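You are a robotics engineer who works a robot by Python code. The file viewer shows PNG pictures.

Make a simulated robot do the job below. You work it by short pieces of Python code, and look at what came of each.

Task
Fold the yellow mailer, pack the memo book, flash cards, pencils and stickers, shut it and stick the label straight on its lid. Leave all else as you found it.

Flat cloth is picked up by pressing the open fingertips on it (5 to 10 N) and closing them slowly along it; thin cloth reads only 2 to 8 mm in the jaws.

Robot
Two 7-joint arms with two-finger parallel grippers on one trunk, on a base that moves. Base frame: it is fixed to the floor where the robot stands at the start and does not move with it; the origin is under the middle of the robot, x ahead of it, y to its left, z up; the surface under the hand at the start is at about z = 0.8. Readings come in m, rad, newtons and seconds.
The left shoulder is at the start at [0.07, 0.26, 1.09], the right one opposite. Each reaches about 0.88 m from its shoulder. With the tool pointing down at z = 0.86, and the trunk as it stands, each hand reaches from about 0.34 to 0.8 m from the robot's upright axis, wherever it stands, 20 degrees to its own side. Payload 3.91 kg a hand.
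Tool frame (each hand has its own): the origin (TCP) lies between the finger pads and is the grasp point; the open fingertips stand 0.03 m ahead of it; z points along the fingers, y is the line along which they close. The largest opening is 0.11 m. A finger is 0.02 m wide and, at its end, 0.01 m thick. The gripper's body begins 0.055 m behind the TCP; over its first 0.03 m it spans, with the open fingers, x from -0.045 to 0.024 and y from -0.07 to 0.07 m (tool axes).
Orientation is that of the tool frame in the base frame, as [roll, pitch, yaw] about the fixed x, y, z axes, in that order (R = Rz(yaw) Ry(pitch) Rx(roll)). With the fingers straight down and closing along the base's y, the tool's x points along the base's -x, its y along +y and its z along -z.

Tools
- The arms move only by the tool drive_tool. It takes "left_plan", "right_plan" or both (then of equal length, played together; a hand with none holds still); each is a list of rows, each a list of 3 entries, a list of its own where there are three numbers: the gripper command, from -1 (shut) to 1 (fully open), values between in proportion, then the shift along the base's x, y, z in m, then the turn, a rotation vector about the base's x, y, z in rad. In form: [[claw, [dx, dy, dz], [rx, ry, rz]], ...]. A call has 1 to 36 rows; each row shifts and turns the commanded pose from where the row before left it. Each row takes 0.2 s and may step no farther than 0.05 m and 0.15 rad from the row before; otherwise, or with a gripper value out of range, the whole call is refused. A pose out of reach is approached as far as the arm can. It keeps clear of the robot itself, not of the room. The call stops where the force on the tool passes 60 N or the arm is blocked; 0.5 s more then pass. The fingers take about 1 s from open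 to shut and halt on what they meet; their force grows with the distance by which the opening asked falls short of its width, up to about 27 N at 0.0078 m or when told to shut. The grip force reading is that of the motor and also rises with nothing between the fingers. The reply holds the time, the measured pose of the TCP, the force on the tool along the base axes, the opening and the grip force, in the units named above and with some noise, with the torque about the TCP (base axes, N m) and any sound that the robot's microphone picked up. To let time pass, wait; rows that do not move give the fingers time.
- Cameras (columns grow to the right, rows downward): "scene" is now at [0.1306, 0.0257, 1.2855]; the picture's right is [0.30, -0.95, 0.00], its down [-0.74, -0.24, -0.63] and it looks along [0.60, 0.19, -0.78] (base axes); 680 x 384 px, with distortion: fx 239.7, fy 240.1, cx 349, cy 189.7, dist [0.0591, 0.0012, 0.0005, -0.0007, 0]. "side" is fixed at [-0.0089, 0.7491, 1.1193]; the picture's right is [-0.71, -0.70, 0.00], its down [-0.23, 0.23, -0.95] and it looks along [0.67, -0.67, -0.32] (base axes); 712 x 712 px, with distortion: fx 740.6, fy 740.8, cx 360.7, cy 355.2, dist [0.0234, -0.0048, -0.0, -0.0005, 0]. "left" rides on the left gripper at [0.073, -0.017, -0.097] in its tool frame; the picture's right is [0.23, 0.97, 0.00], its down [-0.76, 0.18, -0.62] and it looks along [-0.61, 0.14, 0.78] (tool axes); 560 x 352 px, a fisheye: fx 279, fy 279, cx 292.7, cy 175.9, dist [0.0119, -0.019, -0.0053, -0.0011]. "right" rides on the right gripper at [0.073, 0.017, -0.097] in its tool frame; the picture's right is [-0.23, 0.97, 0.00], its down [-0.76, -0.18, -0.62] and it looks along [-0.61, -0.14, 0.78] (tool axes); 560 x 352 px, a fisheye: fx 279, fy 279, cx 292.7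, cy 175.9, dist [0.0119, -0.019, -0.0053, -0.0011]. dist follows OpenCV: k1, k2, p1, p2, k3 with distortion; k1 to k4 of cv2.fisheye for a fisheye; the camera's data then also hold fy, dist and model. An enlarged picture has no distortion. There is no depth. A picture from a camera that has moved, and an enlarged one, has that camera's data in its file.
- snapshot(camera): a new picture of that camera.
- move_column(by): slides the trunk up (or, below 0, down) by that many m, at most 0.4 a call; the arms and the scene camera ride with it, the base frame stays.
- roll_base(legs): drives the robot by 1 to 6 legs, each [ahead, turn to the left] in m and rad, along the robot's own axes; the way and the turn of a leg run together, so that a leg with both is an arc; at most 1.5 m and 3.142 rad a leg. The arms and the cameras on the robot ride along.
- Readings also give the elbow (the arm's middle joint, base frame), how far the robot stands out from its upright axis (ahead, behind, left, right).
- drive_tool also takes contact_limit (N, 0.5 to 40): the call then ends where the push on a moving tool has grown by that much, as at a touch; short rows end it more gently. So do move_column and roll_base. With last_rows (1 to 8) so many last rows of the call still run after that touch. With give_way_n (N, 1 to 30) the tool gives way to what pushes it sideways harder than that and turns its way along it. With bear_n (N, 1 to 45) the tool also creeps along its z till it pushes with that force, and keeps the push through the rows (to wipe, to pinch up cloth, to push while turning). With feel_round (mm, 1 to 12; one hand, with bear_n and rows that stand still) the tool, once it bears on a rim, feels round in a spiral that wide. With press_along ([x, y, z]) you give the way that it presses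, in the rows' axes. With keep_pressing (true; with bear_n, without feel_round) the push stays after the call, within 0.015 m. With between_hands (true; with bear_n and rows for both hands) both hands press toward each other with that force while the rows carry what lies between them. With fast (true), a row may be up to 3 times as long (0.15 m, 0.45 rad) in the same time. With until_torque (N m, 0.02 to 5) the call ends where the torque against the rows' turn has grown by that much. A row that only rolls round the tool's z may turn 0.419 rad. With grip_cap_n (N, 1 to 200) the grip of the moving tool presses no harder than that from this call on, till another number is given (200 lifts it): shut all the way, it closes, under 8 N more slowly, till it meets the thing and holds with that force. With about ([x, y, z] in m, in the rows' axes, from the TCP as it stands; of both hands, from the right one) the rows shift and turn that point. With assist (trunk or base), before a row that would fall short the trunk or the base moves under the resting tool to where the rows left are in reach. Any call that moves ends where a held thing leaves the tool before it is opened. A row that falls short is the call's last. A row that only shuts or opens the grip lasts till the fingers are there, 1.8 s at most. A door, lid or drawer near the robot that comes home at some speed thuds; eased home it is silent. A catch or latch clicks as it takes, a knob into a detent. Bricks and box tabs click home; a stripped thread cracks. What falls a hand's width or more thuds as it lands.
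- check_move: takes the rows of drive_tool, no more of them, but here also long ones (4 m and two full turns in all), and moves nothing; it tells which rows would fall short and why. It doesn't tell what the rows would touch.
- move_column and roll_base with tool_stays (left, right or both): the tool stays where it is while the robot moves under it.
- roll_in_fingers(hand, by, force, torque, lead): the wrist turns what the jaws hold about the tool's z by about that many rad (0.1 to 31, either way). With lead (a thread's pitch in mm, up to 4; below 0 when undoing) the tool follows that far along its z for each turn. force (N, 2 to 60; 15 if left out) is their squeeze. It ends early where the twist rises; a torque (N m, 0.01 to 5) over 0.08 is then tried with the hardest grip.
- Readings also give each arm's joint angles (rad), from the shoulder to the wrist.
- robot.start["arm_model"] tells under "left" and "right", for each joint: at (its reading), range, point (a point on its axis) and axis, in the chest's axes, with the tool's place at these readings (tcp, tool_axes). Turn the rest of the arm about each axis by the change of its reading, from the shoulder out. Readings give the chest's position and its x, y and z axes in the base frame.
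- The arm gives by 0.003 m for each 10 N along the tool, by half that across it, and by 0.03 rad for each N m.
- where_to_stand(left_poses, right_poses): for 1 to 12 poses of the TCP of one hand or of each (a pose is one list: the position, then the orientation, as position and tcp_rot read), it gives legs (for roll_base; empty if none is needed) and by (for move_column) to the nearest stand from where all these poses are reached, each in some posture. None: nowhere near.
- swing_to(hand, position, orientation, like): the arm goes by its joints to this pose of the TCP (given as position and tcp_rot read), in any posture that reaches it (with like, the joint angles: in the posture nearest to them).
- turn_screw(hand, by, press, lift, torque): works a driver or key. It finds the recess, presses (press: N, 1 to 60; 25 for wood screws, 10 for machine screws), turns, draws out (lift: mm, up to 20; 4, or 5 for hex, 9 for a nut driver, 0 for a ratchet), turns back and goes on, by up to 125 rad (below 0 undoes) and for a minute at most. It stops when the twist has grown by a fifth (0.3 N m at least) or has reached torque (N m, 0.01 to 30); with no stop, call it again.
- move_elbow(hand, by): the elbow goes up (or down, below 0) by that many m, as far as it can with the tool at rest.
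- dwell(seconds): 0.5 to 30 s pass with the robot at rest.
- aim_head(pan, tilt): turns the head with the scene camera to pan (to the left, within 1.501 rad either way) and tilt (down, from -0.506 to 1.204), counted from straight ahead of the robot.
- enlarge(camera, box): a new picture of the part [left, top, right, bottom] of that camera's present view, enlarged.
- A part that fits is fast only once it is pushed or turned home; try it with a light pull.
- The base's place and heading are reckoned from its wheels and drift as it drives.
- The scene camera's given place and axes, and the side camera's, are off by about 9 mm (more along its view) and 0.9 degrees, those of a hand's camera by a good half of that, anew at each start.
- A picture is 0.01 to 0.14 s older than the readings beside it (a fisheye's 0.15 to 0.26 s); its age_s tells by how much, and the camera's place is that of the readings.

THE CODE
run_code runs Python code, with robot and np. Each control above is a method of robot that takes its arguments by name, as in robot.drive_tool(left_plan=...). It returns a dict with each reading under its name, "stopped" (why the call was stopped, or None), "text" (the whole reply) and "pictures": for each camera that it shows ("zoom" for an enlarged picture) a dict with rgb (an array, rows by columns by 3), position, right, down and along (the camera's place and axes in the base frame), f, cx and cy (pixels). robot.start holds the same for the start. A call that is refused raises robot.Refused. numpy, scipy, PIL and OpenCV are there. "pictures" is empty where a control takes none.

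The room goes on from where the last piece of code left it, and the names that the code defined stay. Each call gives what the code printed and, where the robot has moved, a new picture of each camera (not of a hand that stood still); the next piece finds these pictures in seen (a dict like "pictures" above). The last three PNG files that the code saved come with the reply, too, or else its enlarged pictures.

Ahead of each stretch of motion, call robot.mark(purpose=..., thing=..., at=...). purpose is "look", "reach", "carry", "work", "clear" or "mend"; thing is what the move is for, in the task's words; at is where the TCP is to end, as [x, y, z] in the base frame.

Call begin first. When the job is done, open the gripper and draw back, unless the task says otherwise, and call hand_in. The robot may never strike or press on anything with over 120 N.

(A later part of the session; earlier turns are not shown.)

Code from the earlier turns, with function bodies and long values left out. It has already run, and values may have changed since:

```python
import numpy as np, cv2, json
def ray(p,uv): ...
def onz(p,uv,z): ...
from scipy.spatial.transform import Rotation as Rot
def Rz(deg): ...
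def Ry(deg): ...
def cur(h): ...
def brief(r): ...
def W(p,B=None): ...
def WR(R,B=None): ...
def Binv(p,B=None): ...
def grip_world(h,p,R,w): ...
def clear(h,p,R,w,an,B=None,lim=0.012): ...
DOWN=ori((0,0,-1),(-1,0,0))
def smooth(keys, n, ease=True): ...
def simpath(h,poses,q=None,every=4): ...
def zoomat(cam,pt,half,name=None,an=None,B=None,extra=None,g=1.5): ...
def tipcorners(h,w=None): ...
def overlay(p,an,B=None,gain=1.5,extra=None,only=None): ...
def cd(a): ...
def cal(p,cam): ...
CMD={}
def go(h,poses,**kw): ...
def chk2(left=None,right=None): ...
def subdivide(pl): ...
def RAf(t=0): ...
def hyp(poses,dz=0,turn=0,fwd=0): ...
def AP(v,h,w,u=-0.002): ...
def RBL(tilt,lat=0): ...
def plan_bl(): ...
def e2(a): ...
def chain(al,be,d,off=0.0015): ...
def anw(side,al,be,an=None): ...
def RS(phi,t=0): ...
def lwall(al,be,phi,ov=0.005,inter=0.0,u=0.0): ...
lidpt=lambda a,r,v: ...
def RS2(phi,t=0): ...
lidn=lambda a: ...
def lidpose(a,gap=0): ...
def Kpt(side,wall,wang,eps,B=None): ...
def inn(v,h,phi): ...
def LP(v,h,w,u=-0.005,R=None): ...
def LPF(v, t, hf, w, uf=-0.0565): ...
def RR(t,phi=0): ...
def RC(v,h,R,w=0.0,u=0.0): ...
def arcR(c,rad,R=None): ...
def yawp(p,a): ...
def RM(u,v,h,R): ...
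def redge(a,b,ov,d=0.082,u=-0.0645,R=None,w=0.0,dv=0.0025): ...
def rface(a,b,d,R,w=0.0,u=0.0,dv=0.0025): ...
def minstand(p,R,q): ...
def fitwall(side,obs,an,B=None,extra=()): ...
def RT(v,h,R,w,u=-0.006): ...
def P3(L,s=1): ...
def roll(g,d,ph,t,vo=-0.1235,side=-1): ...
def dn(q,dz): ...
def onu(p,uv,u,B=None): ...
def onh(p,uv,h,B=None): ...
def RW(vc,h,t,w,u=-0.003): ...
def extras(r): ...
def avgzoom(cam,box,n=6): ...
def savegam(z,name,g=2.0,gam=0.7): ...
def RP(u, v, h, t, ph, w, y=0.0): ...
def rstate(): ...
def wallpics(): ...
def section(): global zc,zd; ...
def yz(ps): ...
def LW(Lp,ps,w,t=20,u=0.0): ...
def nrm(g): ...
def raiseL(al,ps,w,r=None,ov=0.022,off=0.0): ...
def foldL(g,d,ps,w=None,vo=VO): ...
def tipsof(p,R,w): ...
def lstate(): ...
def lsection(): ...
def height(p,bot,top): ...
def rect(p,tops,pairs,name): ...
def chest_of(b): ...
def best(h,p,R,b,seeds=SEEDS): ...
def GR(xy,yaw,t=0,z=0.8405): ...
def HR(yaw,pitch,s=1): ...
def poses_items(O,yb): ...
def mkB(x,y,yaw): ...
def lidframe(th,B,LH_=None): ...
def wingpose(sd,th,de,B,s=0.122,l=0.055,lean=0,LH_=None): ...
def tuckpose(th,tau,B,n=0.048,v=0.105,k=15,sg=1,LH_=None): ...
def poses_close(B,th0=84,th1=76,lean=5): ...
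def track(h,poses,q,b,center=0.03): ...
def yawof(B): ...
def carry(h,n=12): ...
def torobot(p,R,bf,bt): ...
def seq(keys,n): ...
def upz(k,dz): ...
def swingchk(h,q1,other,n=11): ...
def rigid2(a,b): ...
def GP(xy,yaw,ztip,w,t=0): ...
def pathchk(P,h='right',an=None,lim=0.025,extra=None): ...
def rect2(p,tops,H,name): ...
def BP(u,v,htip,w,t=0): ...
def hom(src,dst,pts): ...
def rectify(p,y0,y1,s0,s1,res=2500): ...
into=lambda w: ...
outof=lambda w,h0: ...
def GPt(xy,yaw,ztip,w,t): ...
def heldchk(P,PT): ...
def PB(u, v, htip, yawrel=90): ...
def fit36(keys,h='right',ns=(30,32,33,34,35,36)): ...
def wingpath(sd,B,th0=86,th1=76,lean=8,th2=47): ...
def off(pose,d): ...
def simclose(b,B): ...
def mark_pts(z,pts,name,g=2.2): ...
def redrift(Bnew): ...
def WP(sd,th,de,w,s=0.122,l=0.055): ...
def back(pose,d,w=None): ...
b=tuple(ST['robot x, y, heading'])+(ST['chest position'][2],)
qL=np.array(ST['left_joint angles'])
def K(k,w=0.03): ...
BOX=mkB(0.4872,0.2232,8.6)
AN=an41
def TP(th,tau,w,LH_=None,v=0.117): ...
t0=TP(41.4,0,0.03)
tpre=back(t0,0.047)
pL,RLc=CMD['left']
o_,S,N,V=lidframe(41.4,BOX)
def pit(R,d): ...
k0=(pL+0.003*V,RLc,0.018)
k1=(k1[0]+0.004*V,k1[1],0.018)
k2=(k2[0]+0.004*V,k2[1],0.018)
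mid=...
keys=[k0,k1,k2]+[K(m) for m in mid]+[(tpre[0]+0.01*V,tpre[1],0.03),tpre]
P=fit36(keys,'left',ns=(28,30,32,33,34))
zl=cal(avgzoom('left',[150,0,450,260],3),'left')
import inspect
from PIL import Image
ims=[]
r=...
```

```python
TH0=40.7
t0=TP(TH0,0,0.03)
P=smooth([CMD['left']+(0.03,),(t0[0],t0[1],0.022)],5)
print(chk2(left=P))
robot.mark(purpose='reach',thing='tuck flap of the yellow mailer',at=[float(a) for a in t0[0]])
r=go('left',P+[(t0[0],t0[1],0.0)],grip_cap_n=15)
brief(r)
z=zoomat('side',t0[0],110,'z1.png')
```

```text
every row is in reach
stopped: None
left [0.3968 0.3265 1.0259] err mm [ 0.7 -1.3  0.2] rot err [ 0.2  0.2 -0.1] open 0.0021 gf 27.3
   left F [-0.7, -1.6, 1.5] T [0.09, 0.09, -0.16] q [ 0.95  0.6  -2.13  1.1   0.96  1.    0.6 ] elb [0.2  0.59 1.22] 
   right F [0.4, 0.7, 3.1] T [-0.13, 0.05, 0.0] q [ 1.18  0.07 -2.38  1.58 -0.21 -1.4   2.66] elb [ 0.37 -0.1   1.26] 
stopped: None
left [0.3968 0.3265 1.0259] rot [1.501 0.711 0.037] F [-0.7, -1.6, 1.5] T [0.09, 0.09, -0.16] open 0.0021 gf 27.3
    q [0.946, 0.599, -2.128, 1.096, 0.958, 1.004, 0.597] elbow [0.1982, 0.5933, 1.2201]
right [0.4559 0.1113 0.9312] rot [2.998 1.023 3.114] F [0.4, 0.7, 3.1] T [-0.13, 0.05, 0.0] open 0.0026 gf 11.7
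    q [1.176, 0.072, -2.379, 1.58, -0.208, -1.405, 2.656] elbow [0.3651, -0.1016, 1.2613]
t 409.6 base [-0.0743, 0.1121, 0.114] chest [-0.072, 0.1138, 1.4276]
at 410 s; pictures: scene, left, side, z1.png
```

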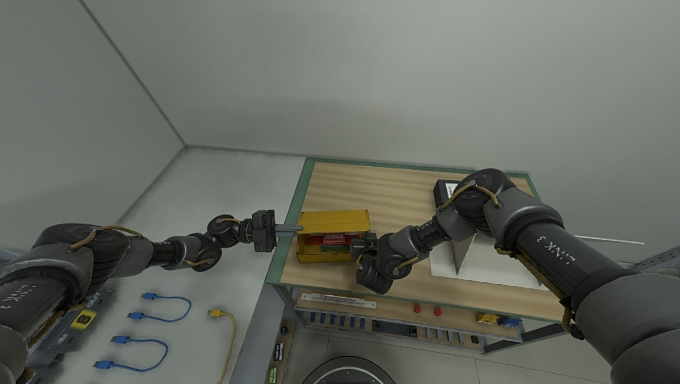

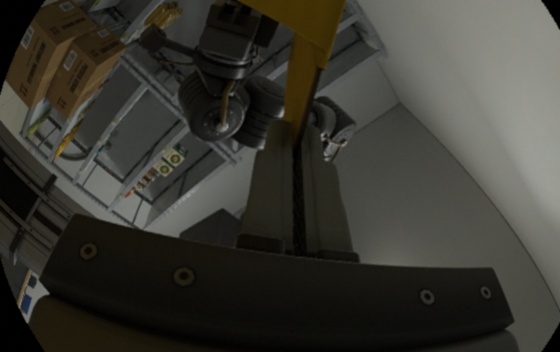

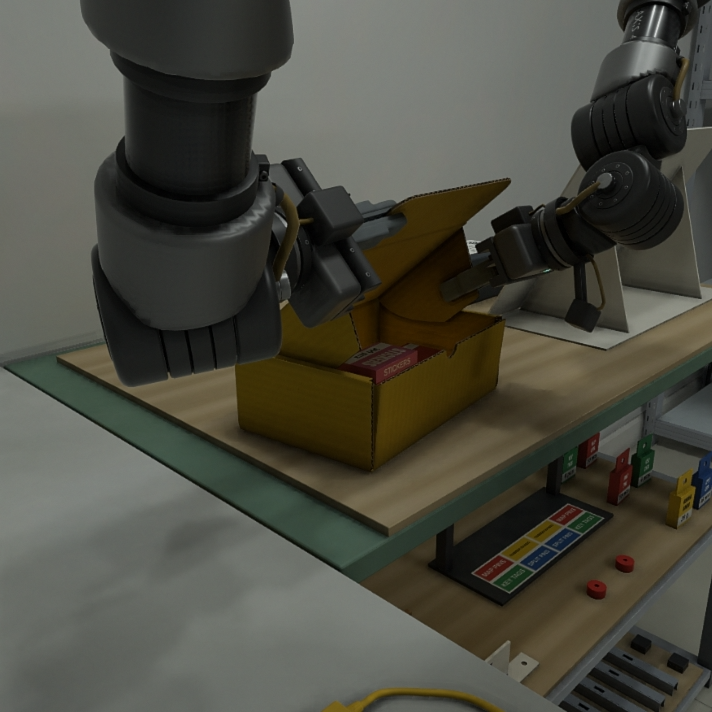

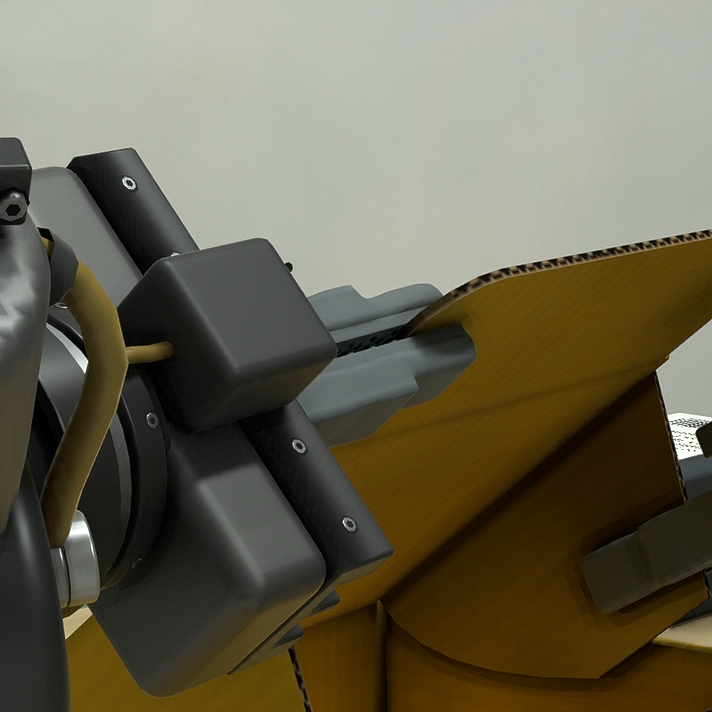

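```python
AN['lid']=90-TH0
zs=zoomat('side',W([0,0,0.05]),170,'z1.png',an=AN)
zs2=zoomat('side',W([0,0,0.05]),170,'z2.png')
zh=zoomat('scene',W([0,0,0.08]),62,'z3.png',an=AN)
```

```text
at 410 s; pictures: z1.png, z2.png, z3.png
```

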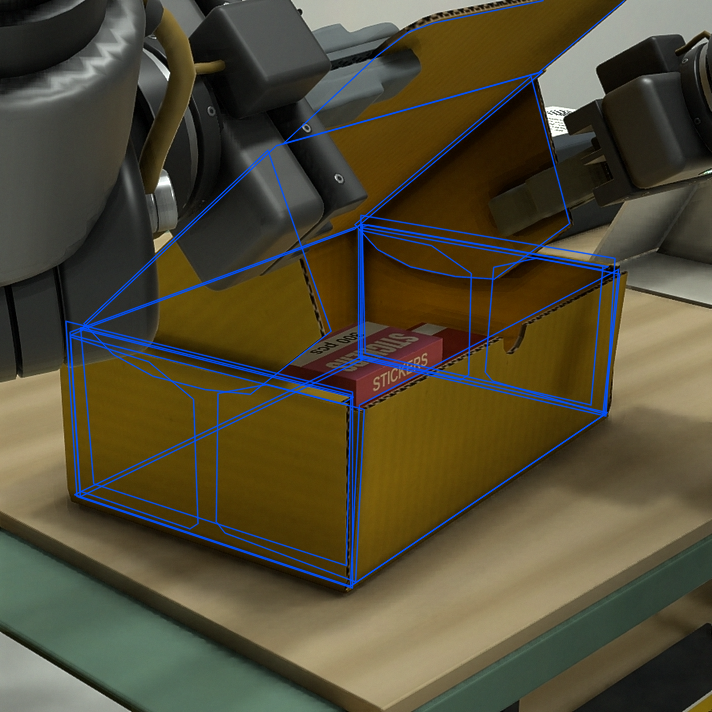

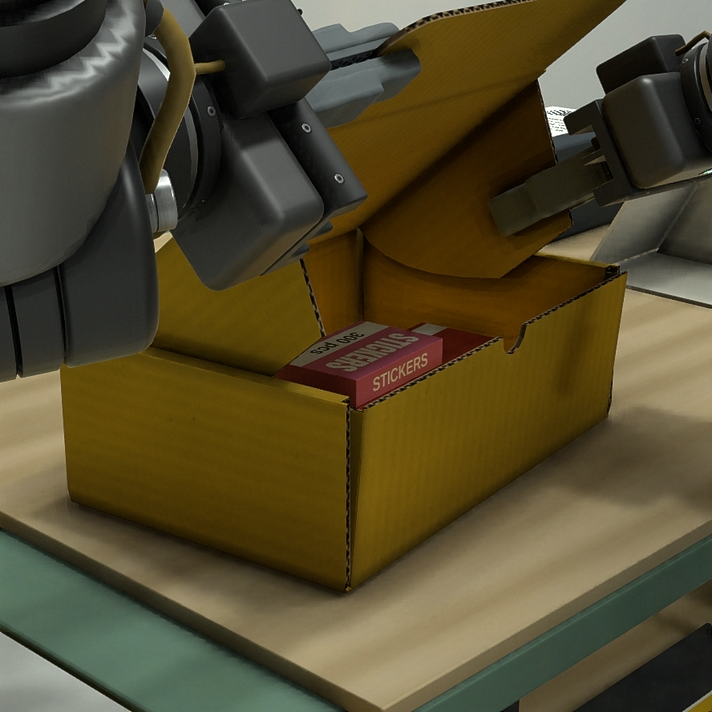

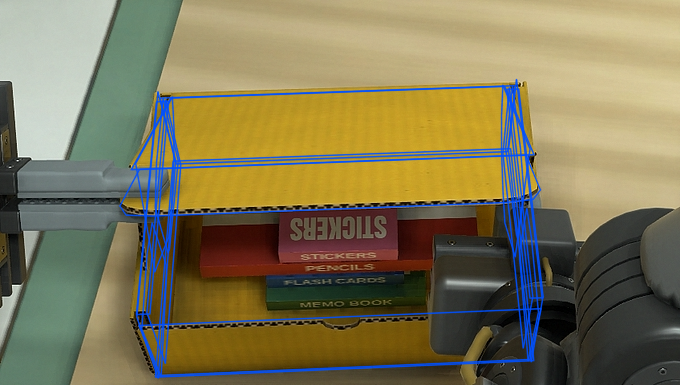

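```python
o,S,N,V=lidframe(TH0,BOX)
p0,R0=CMD['right']
k0=(p0-0.003*V,R0,0.018)
k1=(k0[0]-0.044*R0[:,2]+0.009*N,pit(R0,11),0.018)
k2=(k1[0]-0.03*V-0.008*k1[1][:,2],pit(R0,14),0.018)
k3=(k1[0]-0.085*V+[0,0,0.03],pit(R0,20),0.0)
P=[k0]+smooth([k0,k1,k2,k3],14)
print(chk2(right=P))
for p,R,w in P: print(Binv(p).round(3), round(w,3))
```

```text
every row is in reach
[-0.047 -0.11   0.12 ] 0.018
[-0.053 -0.109  0.122] 0.018
[-0.061 -0.108  0.124] 0.018
[-0.07  -0.107  0.127] 0.018
[-0.079 -0.107  0.13 ] 0.018
[-0.086 -0.107  0.133] 0.018
[-0.09  -0.109  0.136] 0.018
[-0.092 -0.119  0.138] 0.018
[-0.096 -0.136  0.141] 0.018
[-0.097 -0.15   0.144] 0.015
[-0.097 -0.162  0.149] 0.011
[-0.096 -0.173  0.154] 0.007
[-0.094 -0.182  0.159] 0.004
[-0.092 -0.189  0.163] 0.002
[-0.09  -0.194  0.166] 0.0
at 410 s; pictures: scene, side
```

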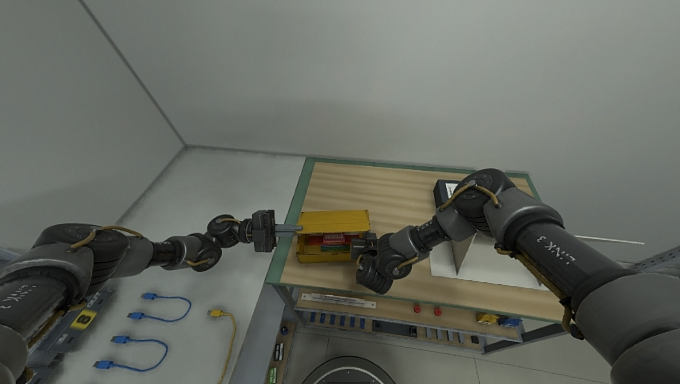

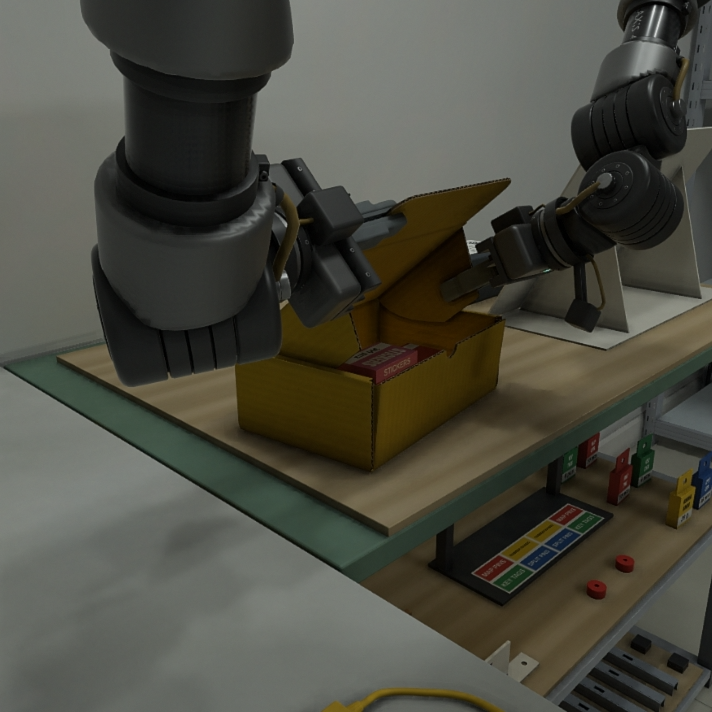

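```python
def smoothB(keys,n,ease=True):
    ks=[(Binv(k[0]),k[1],k[2]) for k in keys]
    return [(W(p),R,w) for p,R,w in smooth(ks,n,ease)]
k0=(p0-0.003*V,R0,0.018)
k1=(k0[0]-0.046*R0[:,2]+0.009*N,pit(R0,11),0.018)
k2=(k1[0]-0.03*V-0.006*k1[1][:,2],pit(R0,14),0.018)
k3=(k1[0]-0.085*V+[0,0,0.03],pit(R0,20),0.018)
P=[k0]+smoothB([k0,k1,k2,k3],13)
print(chk2(right=P))
an=dict(AN); an['dR']=91
for p,R,w in P: print(Binv(p).round(3), clear('right',p,R,w,an,lim=0.012))
pathchk(P,'right',an)
```

```text
every row is in reach
[-0.047 -0.11   0.12 ] {'f+:dR': 8, 'f-:dR': 8, 'f-:oR': 9, 'body:tk': 10}
[-0.053 -0.11   0.122] {'f+:dR': 8, 'f-:dR': 8, 'f-:oR': 11, 'body:tk': 12}
[-0.062 -0.11   0.125] {'f+:dR': 8, 'f-:dR': 8}
[-0.072 -0.109  0.129] {'f+:dR': 8, 'f-:dR': 8}
[-0.081 -0.109  0.132] {'f+:dR': 8, 'f-:dR': 9}
[-0.088 -0.109  0.135] {'f+:dR': 9, 'f-:dR': 11}
[-0.093 -0.111  0.138] {'f+:dR': 12}
[-0.096 -0.127  0.14 ] {}
[-0.096 -0.145  0.142] {'body:tk': 11}
[-0.096 -0.158  0.147] {'body:tk': 7}
[-0.096 -0.17   0.152] {'body:tk': 2}
[-0.094 -0.181  0.158] {}
[-0.093 -0.189  0.163] {}
[-0.092 -0.194  0.167] {}
arm-stand,hand-stand,joint margin,err [0.149 0.064 0.171 0.   ] q [ 0.62  0.57 -1.23  1.96 -0.62 -1.34  1.95] elb [ 0.25 -0.29  1.16] {'f+:dR': (8, 0), 'f+:oR': (22, 0), 'f+:sR': (20, 0), 'f+:iR': (20, 0), 'f-:eFR': (18, 0), 'f-:dR': (8, 0), 'f-:oR': (9, 0), 'f-:sR': (14, 0), 'f-:iR': (13, 0), 'body:tk': (2, 10)}
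at 410 s; pictures: scene, side
```

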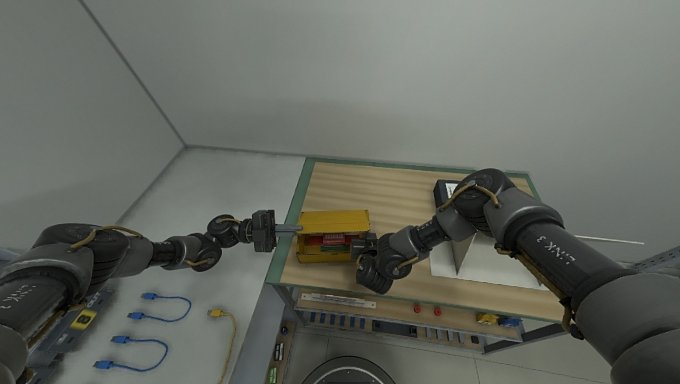

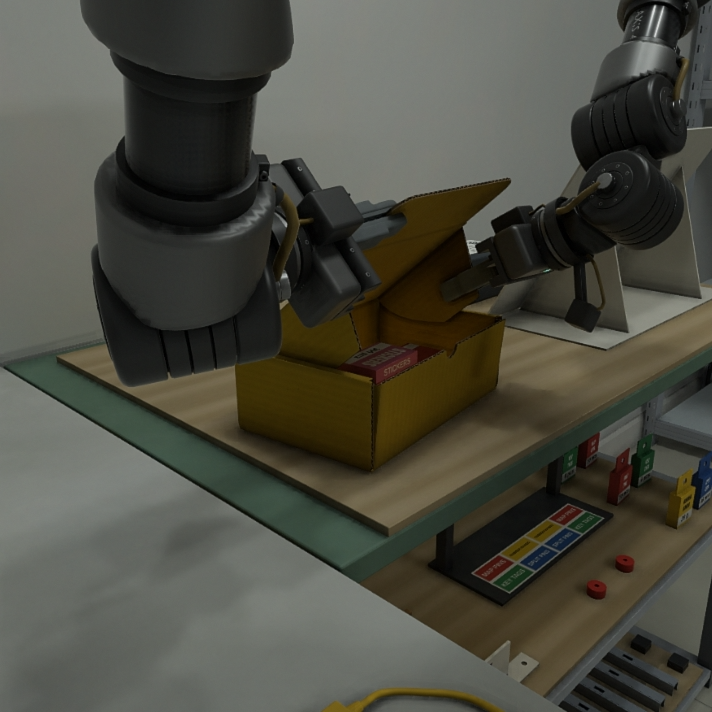

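```python
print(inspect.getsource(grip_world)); 
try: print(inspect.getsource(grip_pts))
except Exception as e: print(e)
k2=(k1[0]-0.03*V-0.004*k1[1][:,2],pit(R0,12),0.018)
k3=(k1[0]-0.085*V-0.004*k1[1][:,2],pit(R0,14),0.018)
PA=[k0]+smoothB([k0,k1,k2,k3],12)
print(chk2(right=PA))
for p,R,w in PA: print(Binv(p).round(3), clear('right',p,R,w,an,lim=0.012))
pathchk(PA,'right',an)
n=16
ts=np.linspace(0,1,n+1)[1:]; ts=0.45*ts+0.55*(0.5-0.5*np.cos(np.pi*ts))
PL=[]
for t in ts:
    th=TH0+(36-TH0)*t; ta=98*t
    PL.append(TP(th,ta,0.0))
    a=dict(an); a['lid']=90-th; a['tk']=ta
    print(round(th,1),round(ta),Binv(PL[-1][0]).round(3),{k:v for k,v in clear('left',PL[-1][0],PL[-1][1],0.003,a,lim=0.012).items() if 'tk' not in k})
print(chk2(left=PL)); simpath('left',PL)
```

```text
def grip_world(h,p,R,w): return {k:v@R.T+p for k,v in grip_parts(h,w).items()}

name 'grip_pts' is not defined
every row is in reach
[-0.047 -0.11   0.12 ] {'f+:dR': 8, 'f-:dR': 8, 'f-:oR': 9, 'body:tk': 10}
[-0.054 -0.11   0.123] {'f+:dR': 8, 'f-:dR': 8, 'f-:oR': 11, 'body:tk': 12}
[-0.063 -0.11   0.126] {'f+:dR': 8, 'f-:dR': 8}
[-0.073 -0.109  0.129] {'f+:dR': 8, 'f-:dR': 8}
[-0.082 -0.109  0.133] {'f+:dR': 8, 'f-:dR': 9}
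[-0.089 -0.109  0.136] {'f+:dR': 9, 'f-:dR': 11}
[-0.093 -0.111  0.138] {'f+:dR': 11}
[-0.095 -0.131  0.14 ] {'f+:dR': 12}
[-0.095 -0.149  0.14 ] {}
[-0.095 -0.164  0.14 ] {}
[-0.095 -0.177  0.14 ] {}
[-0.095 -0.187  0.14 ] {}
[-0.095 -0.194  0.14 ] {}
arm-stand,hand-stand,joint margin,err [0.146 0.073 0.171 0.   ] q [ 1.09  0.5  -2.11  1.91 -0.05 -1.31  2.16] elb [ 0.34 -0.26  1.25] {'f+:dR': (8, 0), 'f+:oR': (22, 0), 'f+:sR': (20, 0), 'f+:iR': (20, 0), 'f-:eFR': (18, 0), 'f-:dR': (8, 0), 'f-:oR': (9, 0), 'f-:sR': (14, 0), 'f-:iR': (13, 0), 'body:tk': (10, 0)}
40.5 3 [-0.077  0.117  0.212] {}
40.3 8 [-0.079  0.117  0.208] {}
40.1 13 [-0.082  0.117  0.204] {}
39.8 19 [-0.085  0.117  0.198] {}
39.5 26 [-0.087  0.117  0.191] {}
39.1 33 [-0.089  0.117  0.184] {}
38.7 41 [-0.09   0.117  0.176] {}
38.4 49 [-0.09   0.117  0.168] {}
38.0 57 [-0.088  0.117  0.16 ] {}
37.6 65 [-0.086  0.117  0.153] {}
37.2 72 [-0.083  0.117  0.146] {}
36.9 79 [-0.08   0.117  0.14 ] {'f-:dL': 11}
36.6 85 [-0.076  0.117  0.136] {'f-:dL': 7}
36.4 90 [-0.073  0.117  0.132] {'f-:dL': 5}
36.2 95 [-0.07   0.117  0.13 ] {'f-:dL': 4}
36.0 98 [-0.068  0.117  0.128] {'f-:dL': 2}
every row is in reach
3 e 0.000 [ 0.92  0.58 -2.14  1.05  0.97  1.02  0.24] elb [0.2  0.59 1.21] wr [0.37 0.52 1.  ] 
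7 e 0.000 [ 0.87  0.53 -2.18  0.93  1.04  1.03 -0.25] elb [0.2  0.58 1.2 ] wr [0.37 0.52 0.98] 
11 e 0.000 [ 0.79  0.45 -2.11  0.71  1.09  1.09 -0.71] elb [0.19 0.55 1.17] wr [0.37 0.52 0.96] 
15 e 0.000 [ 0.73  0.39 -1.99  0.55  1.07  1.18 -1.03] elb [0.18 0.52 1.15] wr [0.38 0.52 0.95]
at 410 s; pictures: scene, side
```

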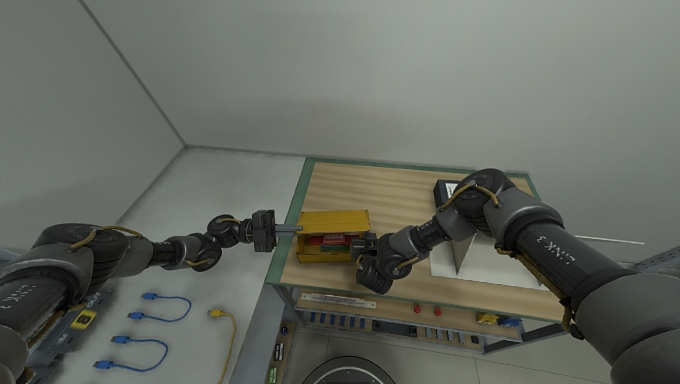

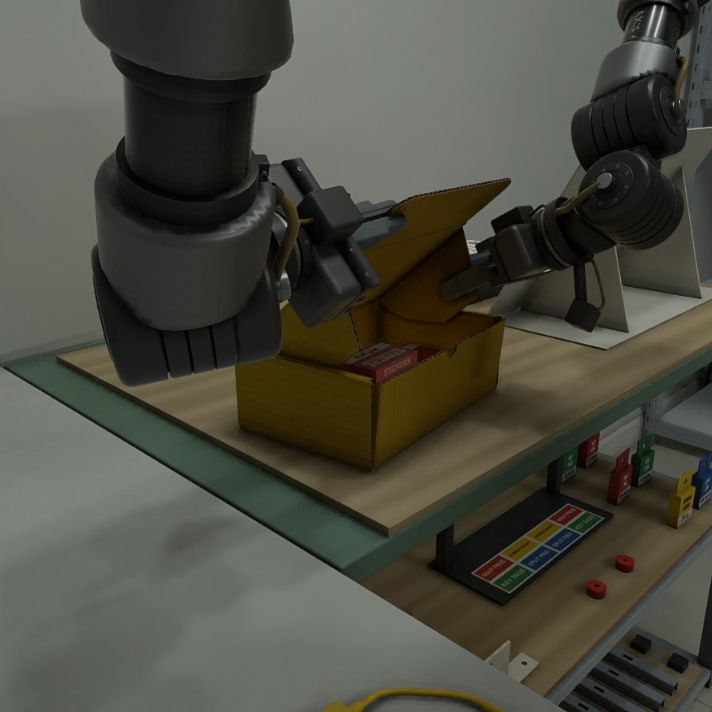

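```python
PA=[(p0,R0,0.018)]+smoothB([(p0,R0,0.018),(k0[0]-0.008*R0[:,2]+0.0015*N,pit(R0,2),0.018),k1,k2,k3],12)
print(chk2(right=PA)); print([Binv(p[0]).round(3).tolist() for p in PA[:5]])
robot.mark(purpose='clear',thing='right wing of the mailer lid',at=[float(a) for a in k3[0]])
r=go('right',PA)
an=dict(AN); an['dR']=91
z=zoomat('side',W([-0.02,0,0.1]),170,'z1.png',an=an)
```

```text
every row is in reach
[[-0.047, -0.107, 0.12], [-0.051, -0.109, 0.122], [-0.057, -0.11, 0.124], [-0.066, -0.11, 0.128], [-0.078, -0.11, 0.131]]
stopped: None
right [0.4215 0.0166 0.9501] err mm [-1.1 -0.2 -0.9] rot err [ 0.2 -0.2 -0. ] open 0.0175 gf 0.1
   left F [0.1, 0.8, 1.1] T [-0.02, -0.03, 0.02] q [ 0.95  0.6  -2.13  1.1   0.96  1.    0.6 ] elb [0.2  0.6  1.22] 
   right F [-0.6, 0.4, 0.6] T [0.02, 0.01, -0.01] q [ 1.18  0.43 -2.22  1.91 -0.27 -1.31  2.48] elb [ 0.36 -0.24  1.28]
at 413 s; pictures: scene, right, side, z1.png
```

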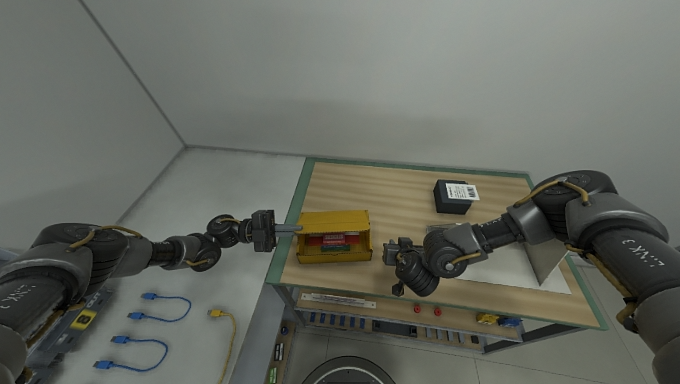

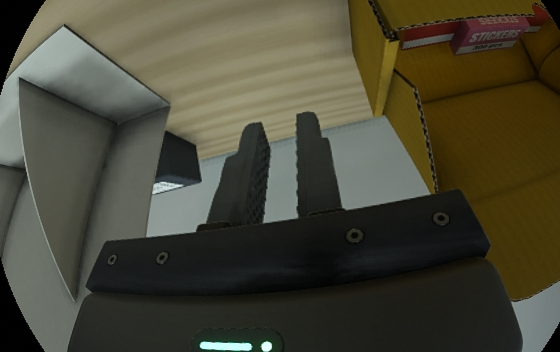

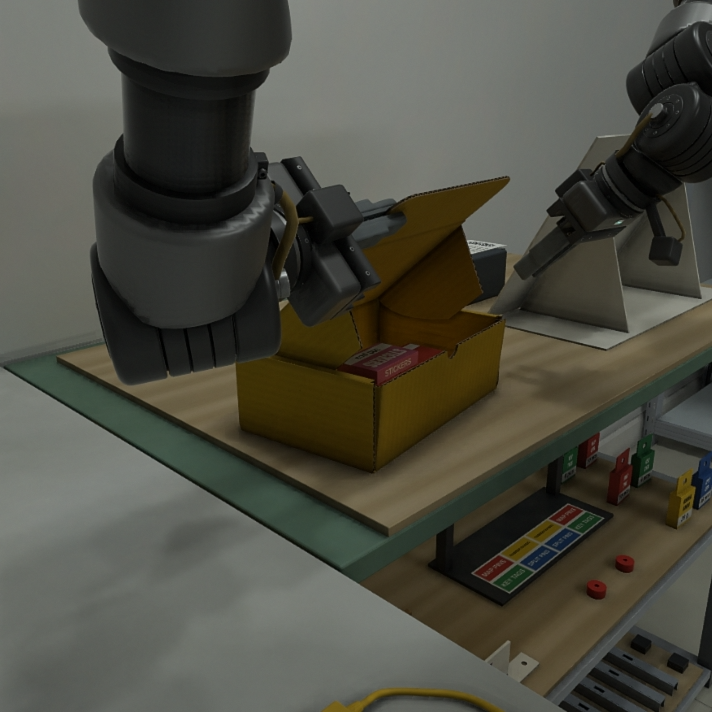

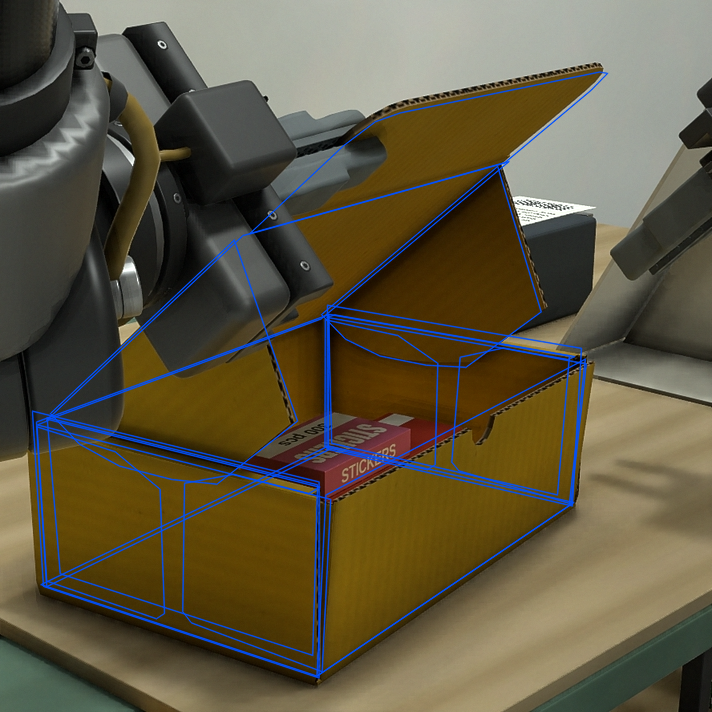

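```python
robot.mark(purpose='work',thing='tuck flap of the yellow mailer',at=[float(a) for a in PL[-1][0]])
r=go('left',PL)
an=dict(AN); an['dR']=91; an['lid']=90-36; an['tk']=98
z=zoomat('side',W([-0.06,0,0.1]),150,'z1.png',an=an)
z=zoomat('scene',W([-0.02,0,0.08]),62,'z2.png')
```

```text
stopped: None
left [0.4023 0.3276 0.9387] err mm [-0.3 -1.1 -0.4] rot err [ 0.   0.2 -0. ] open 0.0026 gf 15.7
   left F [-0.1, 0.3, 0.2] T [0.08, 0.17, -0.12] q [ 0.7   0.35 -1.96  0.46  1.15  1.22 -0.94] elb [0.18 0.51 1.14] 
   right F [0.0, -0.6, 0.1] T [0.02, 0.0, 0.02] q [ 1.18  0.42 -2.22  1.91 -0.26 -1.31  2.48] elb [ 0.36 -0.23  1.28]
at 417 s; pictures: scene, left, side, z1.png, z2.png
```

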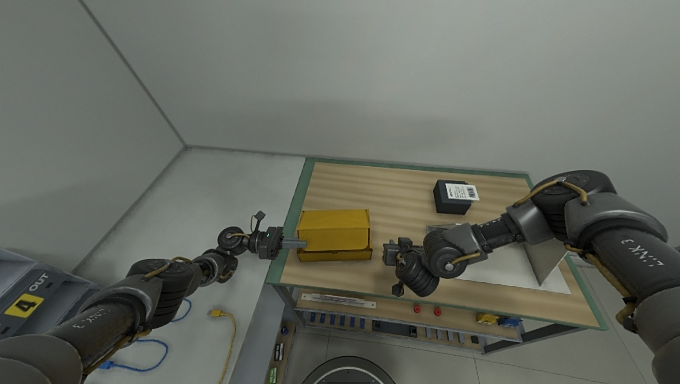

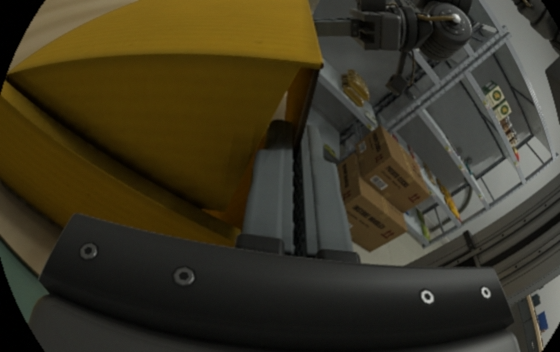

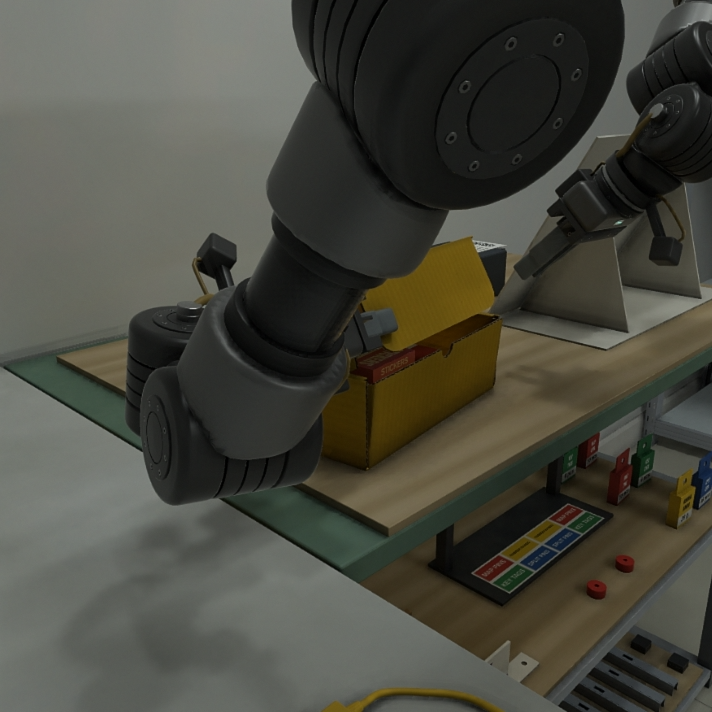

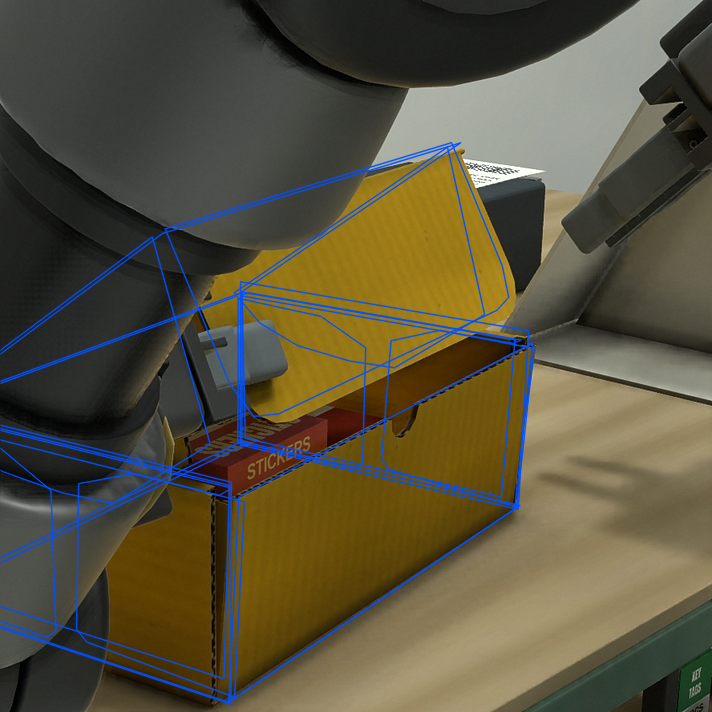

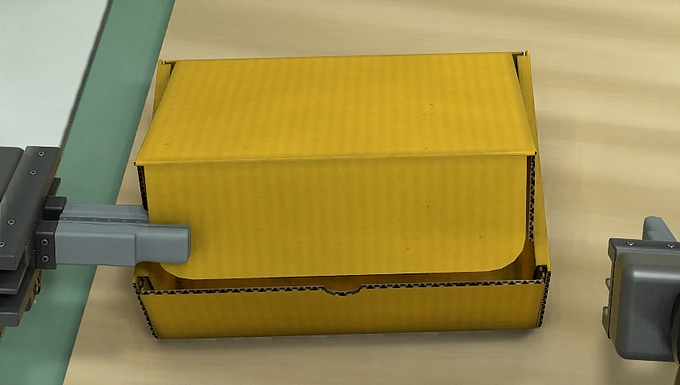

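```python
zR=zoomat('right',W([-0.07,-0.08,0.11]),90,'z1.png')
zS=zoomat('side',W([-0.075,-0.01,0.08]),105,'z2.png')
zH=zoomat('scene',W([-0.04,0,0.08]),50,'z3.png')
print(zR['position'],zS['position'],zH['position'])
print(Binv(zR['position']),Binv(zS['position']),Binv(zH['position']))
```

```text
[0.2978 0.0268 0.9726] [-0.0116  0.7546  1.1194] [0.0664 0.1367 1.6261]
[-0.2166 -0.1659  0.1614] [-0.4137  0.6     0.3082] [-0.429  -0.0226  0.8149]
at 417 s; pictures: z1.png, z2.png, z3.png
```

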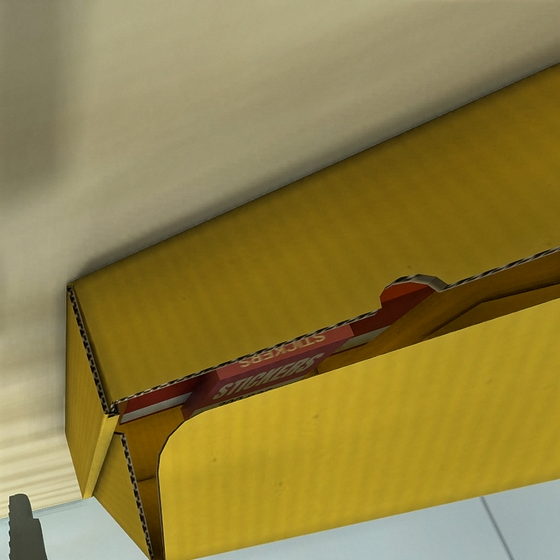

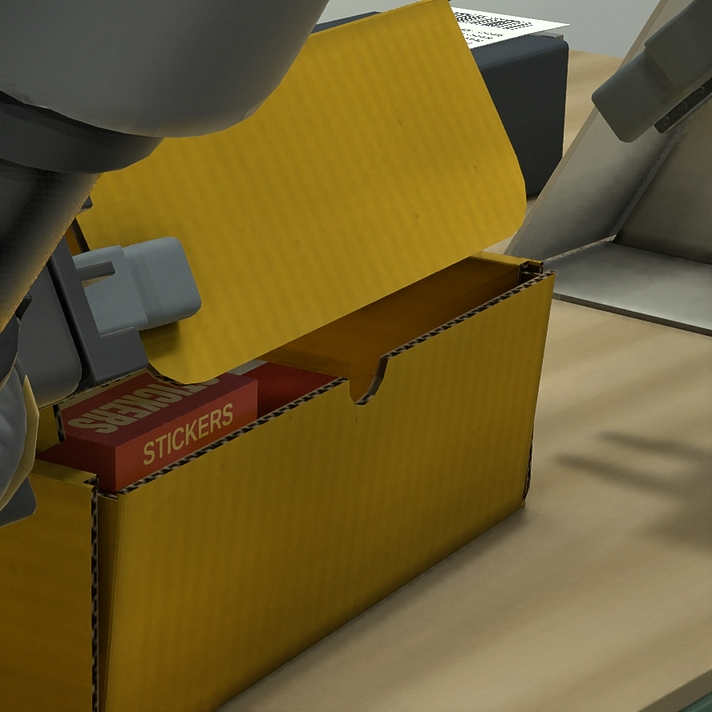

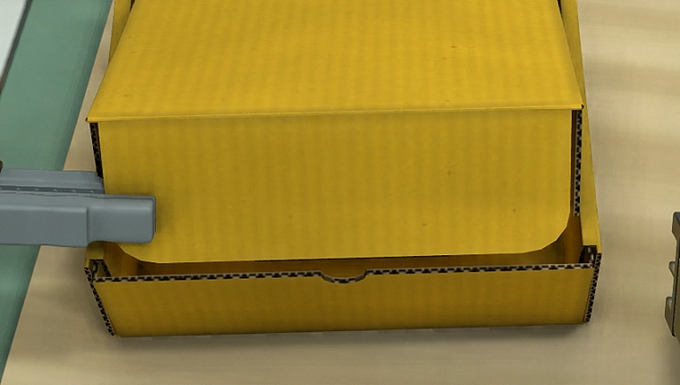

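```python
def plane(p,a,b):
    n=np.cross(ray(p,a),ray(p,b)); n/=np.linalg.norm(n); return n,n@p['position']
def linept(pl,v,B=None):
    B=B or BOX; Vv=B['R'][:,1]
    A=np.array([p[0] for p in pl]+[Vv]); b=np.array([p[1] for p in pl]+[Vv@B['O']+v])
    X=np.linalg.lstsq(A,b,rcond=None)[0]; return Binv(X),(A@X-b)[:-1]
L={'tuck':[(zH,(140,262),(530,252)),(zS,(205,381),(500,243)),(zR,(200,411),(559,305))],
   'wall':[(zH,(100,282),(590,268)),(zS,(120,496),(554,275)),(zR,(120,401),(559,248))],
   'foot':[(zH,(115,336),(587,323)),(zS,(225,709),(524,507)),(zR,(78,281),(559,63))],
   'crease':[(zH,(90,121),(580,108)),(zS,(330,27),(440,-2)),(zR,(200,559),(559,483))]}
for k,l in L.items():
    pl=[plane(*a) for a in l]
    for nm,sel in(('H+S',[0,1]),('H+R',[0,2])):
        print(k,nm,[(linept([pl[i] for i in sel],v)[0]*1000).round(1).tolist() for v in(0.09,0,-0.09)])
print(Binv(cur('left')[0]))
print((Binv(tipcorners('left'))*1000).round(1))
```

```text
tuck H+S [[-79.7, 90.0, 98.6], [-81.3, 0.0, 98.6], [-82.8, -90.0, 98.7]]
tuck H+R [[-81.9, 90.0, 103.1], [-82.9, 0.0, 101.9], [-83.8, -90.0, 100.7]]
wall H+S [[-79.8, 90.0, 78.6], [-81.1, 0.0, 78.7], [-82.4, -90.0, 78.7]]
wall H+R [[-79.4, 90.0, 77.9], [-82.0, 0.0, 80.6], [-84.5, -90.0, 83.2]]
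foot H+S [[-68.0, 90.0, -11.3], [-70.5, -0.0, -9.1], [-72.9, -90.0, -6.9]]
foot H+R [[-66.6, 90.0, -14.6], [-71.3, -0.0, -7.2], [-75.9, -90.0, 0.2]]
crease H+S [[-46.3, 90.0, 171.8], [-46.2, -0.0, 169.7], [-46.1, -90.0, 167.6]]
crease H+R [[-45.6, 90.0, 170.6], [-46.5, 0.0, 170.3], [-47.5, -90.0, 170.0]]
[-0.0683  0.1159  0.1275]
[[-66.   85.2 134.6]
 [-74.8  85.2 139.3]
 [-75.4  86.9 117. ]
 [-84.2  86.9 121.7]
 [-63.7  85.2 133.3]
 [-54.9  85.2 128.6]
 [-73.1  86.9 115.8]
 [-64.3  86.9 111. ]]
at 417 s; pictures: none, as the robot has not moved
```

```python
zL=zoomat('left',W([-0.06,0.11,0.125]),70,'z1.png',g=2.0)
zH2=zoomat('scene',W([0.02,0,0.08]),55,'z2.png')
zL2=zoomat('left',W([0.06,0.11,0.085]),80,'z3.png',g=2.0)
print(Binv(zL['position']))
```

```text
[-0.0186  0.1973  0.1868]
at 417 s; pictures: z1.png, z2.png, z3.png
```

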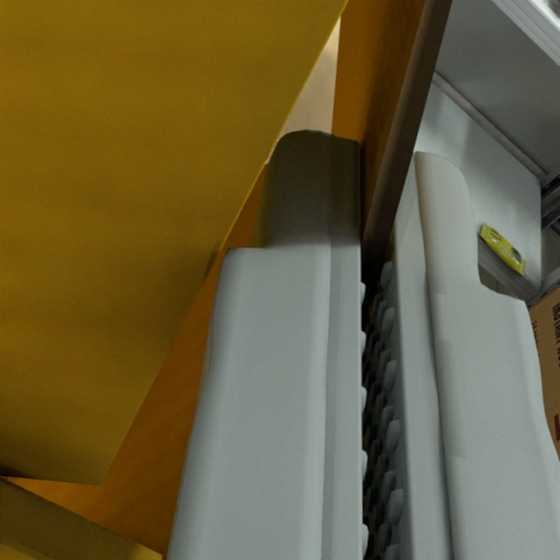

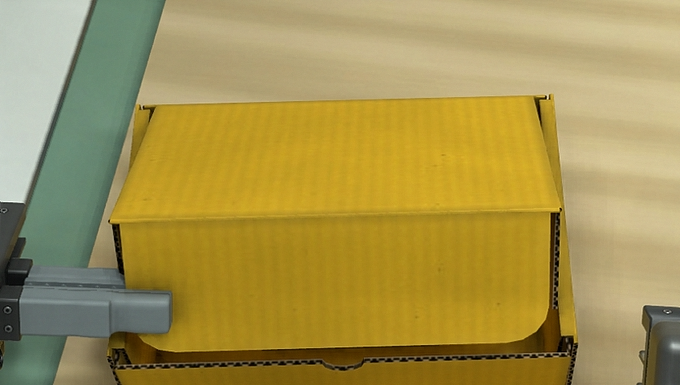

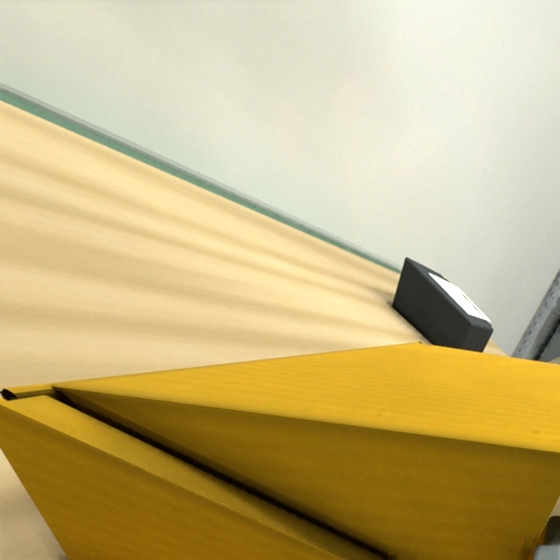

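```python
for nm,px in(('hingeL',(152,106)),('hingeR',(535,96)),('backcornL',(137,107)),('backcornR',(553,96)),('sidefrontL',(108,352)),('sidefrontR',(577,341))):
    print(nm,[(Binv(onz(zH2,px,0.8112+h))*1000).round(1).tolist() for h in(0.080,0.083)])
print('crease',[(Binv(onz(zH2,px,0.8112+0.171))*1000).round(1).tolist() for px in((110,220),(560,209))])
for nm,px in(('hingeL',(53,387)),('backcorn',(3,393))):
    d=ray(zL2,px); c=zL2['position']
    print(nm,[(Binv(c+d*((0.8112+h-c[2])/d[2]))*1000).round(1).tolist() for h in(0.080,0.083,0.086)])
# wing front edge seen from left camera, on planes v=const
def onv(p,px,v):
    d=ray(p,px); c=p['position']; Vv=BOX['R'][:,1]
    return c+d*((Vv@BOX['O']+v-Vv@c)/(Vv@d))
for v in(0.110,0.113,0.116):
    print(v,[(Binv(onv(zL,px,v))*1000).round(1).tolist() for px in((345,8),(222,250),(103,483))])
p,R=cur('left')
for nm,px in(('step',(228,250)),('stepin',(265,247)),('tip',(275,145)),('tippad',(360,142))):
    d=R.T@ray(zL,px); c=R.T@(zL['position']-p); X=c+d*((0.010-c[0])/d[0]); print(nm,(X*1000).round(1),(Binv(p+R@X)*1000).round(1))
```

```text
hingeL [[87.5, 111.1, 80.0], [85.4, 110.6, 83.0]]
hingeR [[85.1, -118.5, 80.0], [83.0, -118.1, 83.0]]
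backcornL [[87.2, 120.0, 80.0], [85.1, 119.4, 83.0]]
backcornR [[84.7, -129.3, 80.0], [82.6, -128.9, 83.0]]
sidefrontL [[-70.1, 123.2, 80.0], [-71.5, 122.6, 83.0]]
sidefrontR [[-74.9, -125.8, 80.0], [-76.3, -125.4, 83.0]]
crease [[-44.1, 110.4, 171.0], [-47.6, -112.6, 171.0]]
hingeL [[84.0, 109.1, 80.0], [81.1, 111.6, 83.0], [78.2, 114.1, 86.0]]
backcorn [[84.1, 118.0, 80.0], [81.3, 120.2, 83.0], [78.4, 122.5, 86.0]]
0.11 [[-43.8, 110.0, 153.4], [-51.4, 110.0, 124.2], [-62.2, 110.0, 82.3]]
0.113 [[-42.9, 113.0, 154.5], [-50.2, 113.0, 126.4], [-60.7, 113.0, 85.9]]
0.116 [[-42.1, 116.0, 155.7], [-49.1, 116.0, 128.5], [-59.2, 116.0, 89.5]]
step [ 10.  -15.9  -0.8] [-49.6 115.9 128.8]
stepin [ 10.  -12.3   0.9] [-52.8 114.2 130.4]
tip [ 10.  -12.6  22.4] [-53.5  92.7 128.6]
tippad [10.  -2.4 27.3] [-62.6  87.8 133. ]
at 417 s; pictures: none, as the robot has not moved
```

```python
REF=CMD['left']; BOXr=dict(BOX)
CR=W([-0.0433,0,0.170]); HG=W([0.084,0,0.0815]); Vv=BOX['R'][:,1]; Uv=BOX['R'][:,0]
def rotab(pose,c,deg):
    Rr=Rot.from_rotvec(-np.radians(deg)*Vv).as_matrix()
    return (c+Rr@(pose[0]-c),Rr@pose[1])
def LP(dtau,dth,du=0,w=0.0):
    q=rotab(rotab(REF,CR,dtau),HG,dth); return (q[0]+du*Uv,q[1],w)
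def edge(dtau,dth,e=(-0.080,0,0.1005)):
    return (Binv(rotab(rotab((W(e),np.eye(3)),CR,dtau),HG,dth)[0],BOXr)*1000).round(1)
for a in((0,0),(5,0),(5,3),(5,4),(5,6.5),(5,10),(0,10),(-3,10)): print(a,edge(*a), (Binv(LP(*a)[0])*1000).round(1))
P=[LP(5*t,3.5*t,0.001*t) for t in(0.2,0.5,0.8,1.0)]
print(chk2(left=P))
robot.mark(purpose='work',thing='tuck flap of the yellow mailer',at=[float(a) for a in P[-1][0]])
r=go('left',P+[P[-1]]*2)
zR=zoomat('right',W([-0.07,-0.08,0.11]),90,'z1.png')
zS=zoomat('side',W([-0.075,-0.01,0.08]),105,'z2.png')
zH=zoomat('scene',W([-0.04,0,0.08]),50,'z3.png')
```

```text
(0, 0) [-80.    0.  100.5] [-67.9 117.  127.9]
(5, 0) [-73.8  -0.   97.6] [-64.1 117.  125.9]
(5, 3) [-74.4  -0.   89.3] [-66.2 117.  118.1]
(5, 4) [-74.5  -0.   86.5] [-66.8 117.  115.5]
(5, 6.5) [-74.6   0.   79.6] [-68.2 117.  108.8]
(5, 10) [-74.2   0.   69.9] [-69.6 117.   99.5]
(0, 10) [-80.8  -0.   71.7] [-73.6 117.  100.8]
(-3, 10) [-84.7  -0.   73.1] [-76.  117.  101.7]
every row is in reach
stopped: None
left [0.4044 0.3288 0.9276] err mm [-0.5 -0.3 -0.4] rot err [-0.2  0.5 -0.2] open 0.0026 gf 16.6
   left F [-0.75, -0.27, 0.06] T [-0.05, 0.34, -0.07] q [ 0.67  0.32 -1.86  0.4   1.06  1.31 -1.16] elb [0.18 0.5  1.13] 
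   right F [0.19, -0.11, -0.31] T [0.03, 0.0, -0.02] q [ 1.18  0.42 -2.22  1.91 -0.26 -1.31  2.48] elb [ 0.36 -0.23  1.28]
at 418 s; pictures: scene, left, side, z1.png, z2.png, z3.png
```

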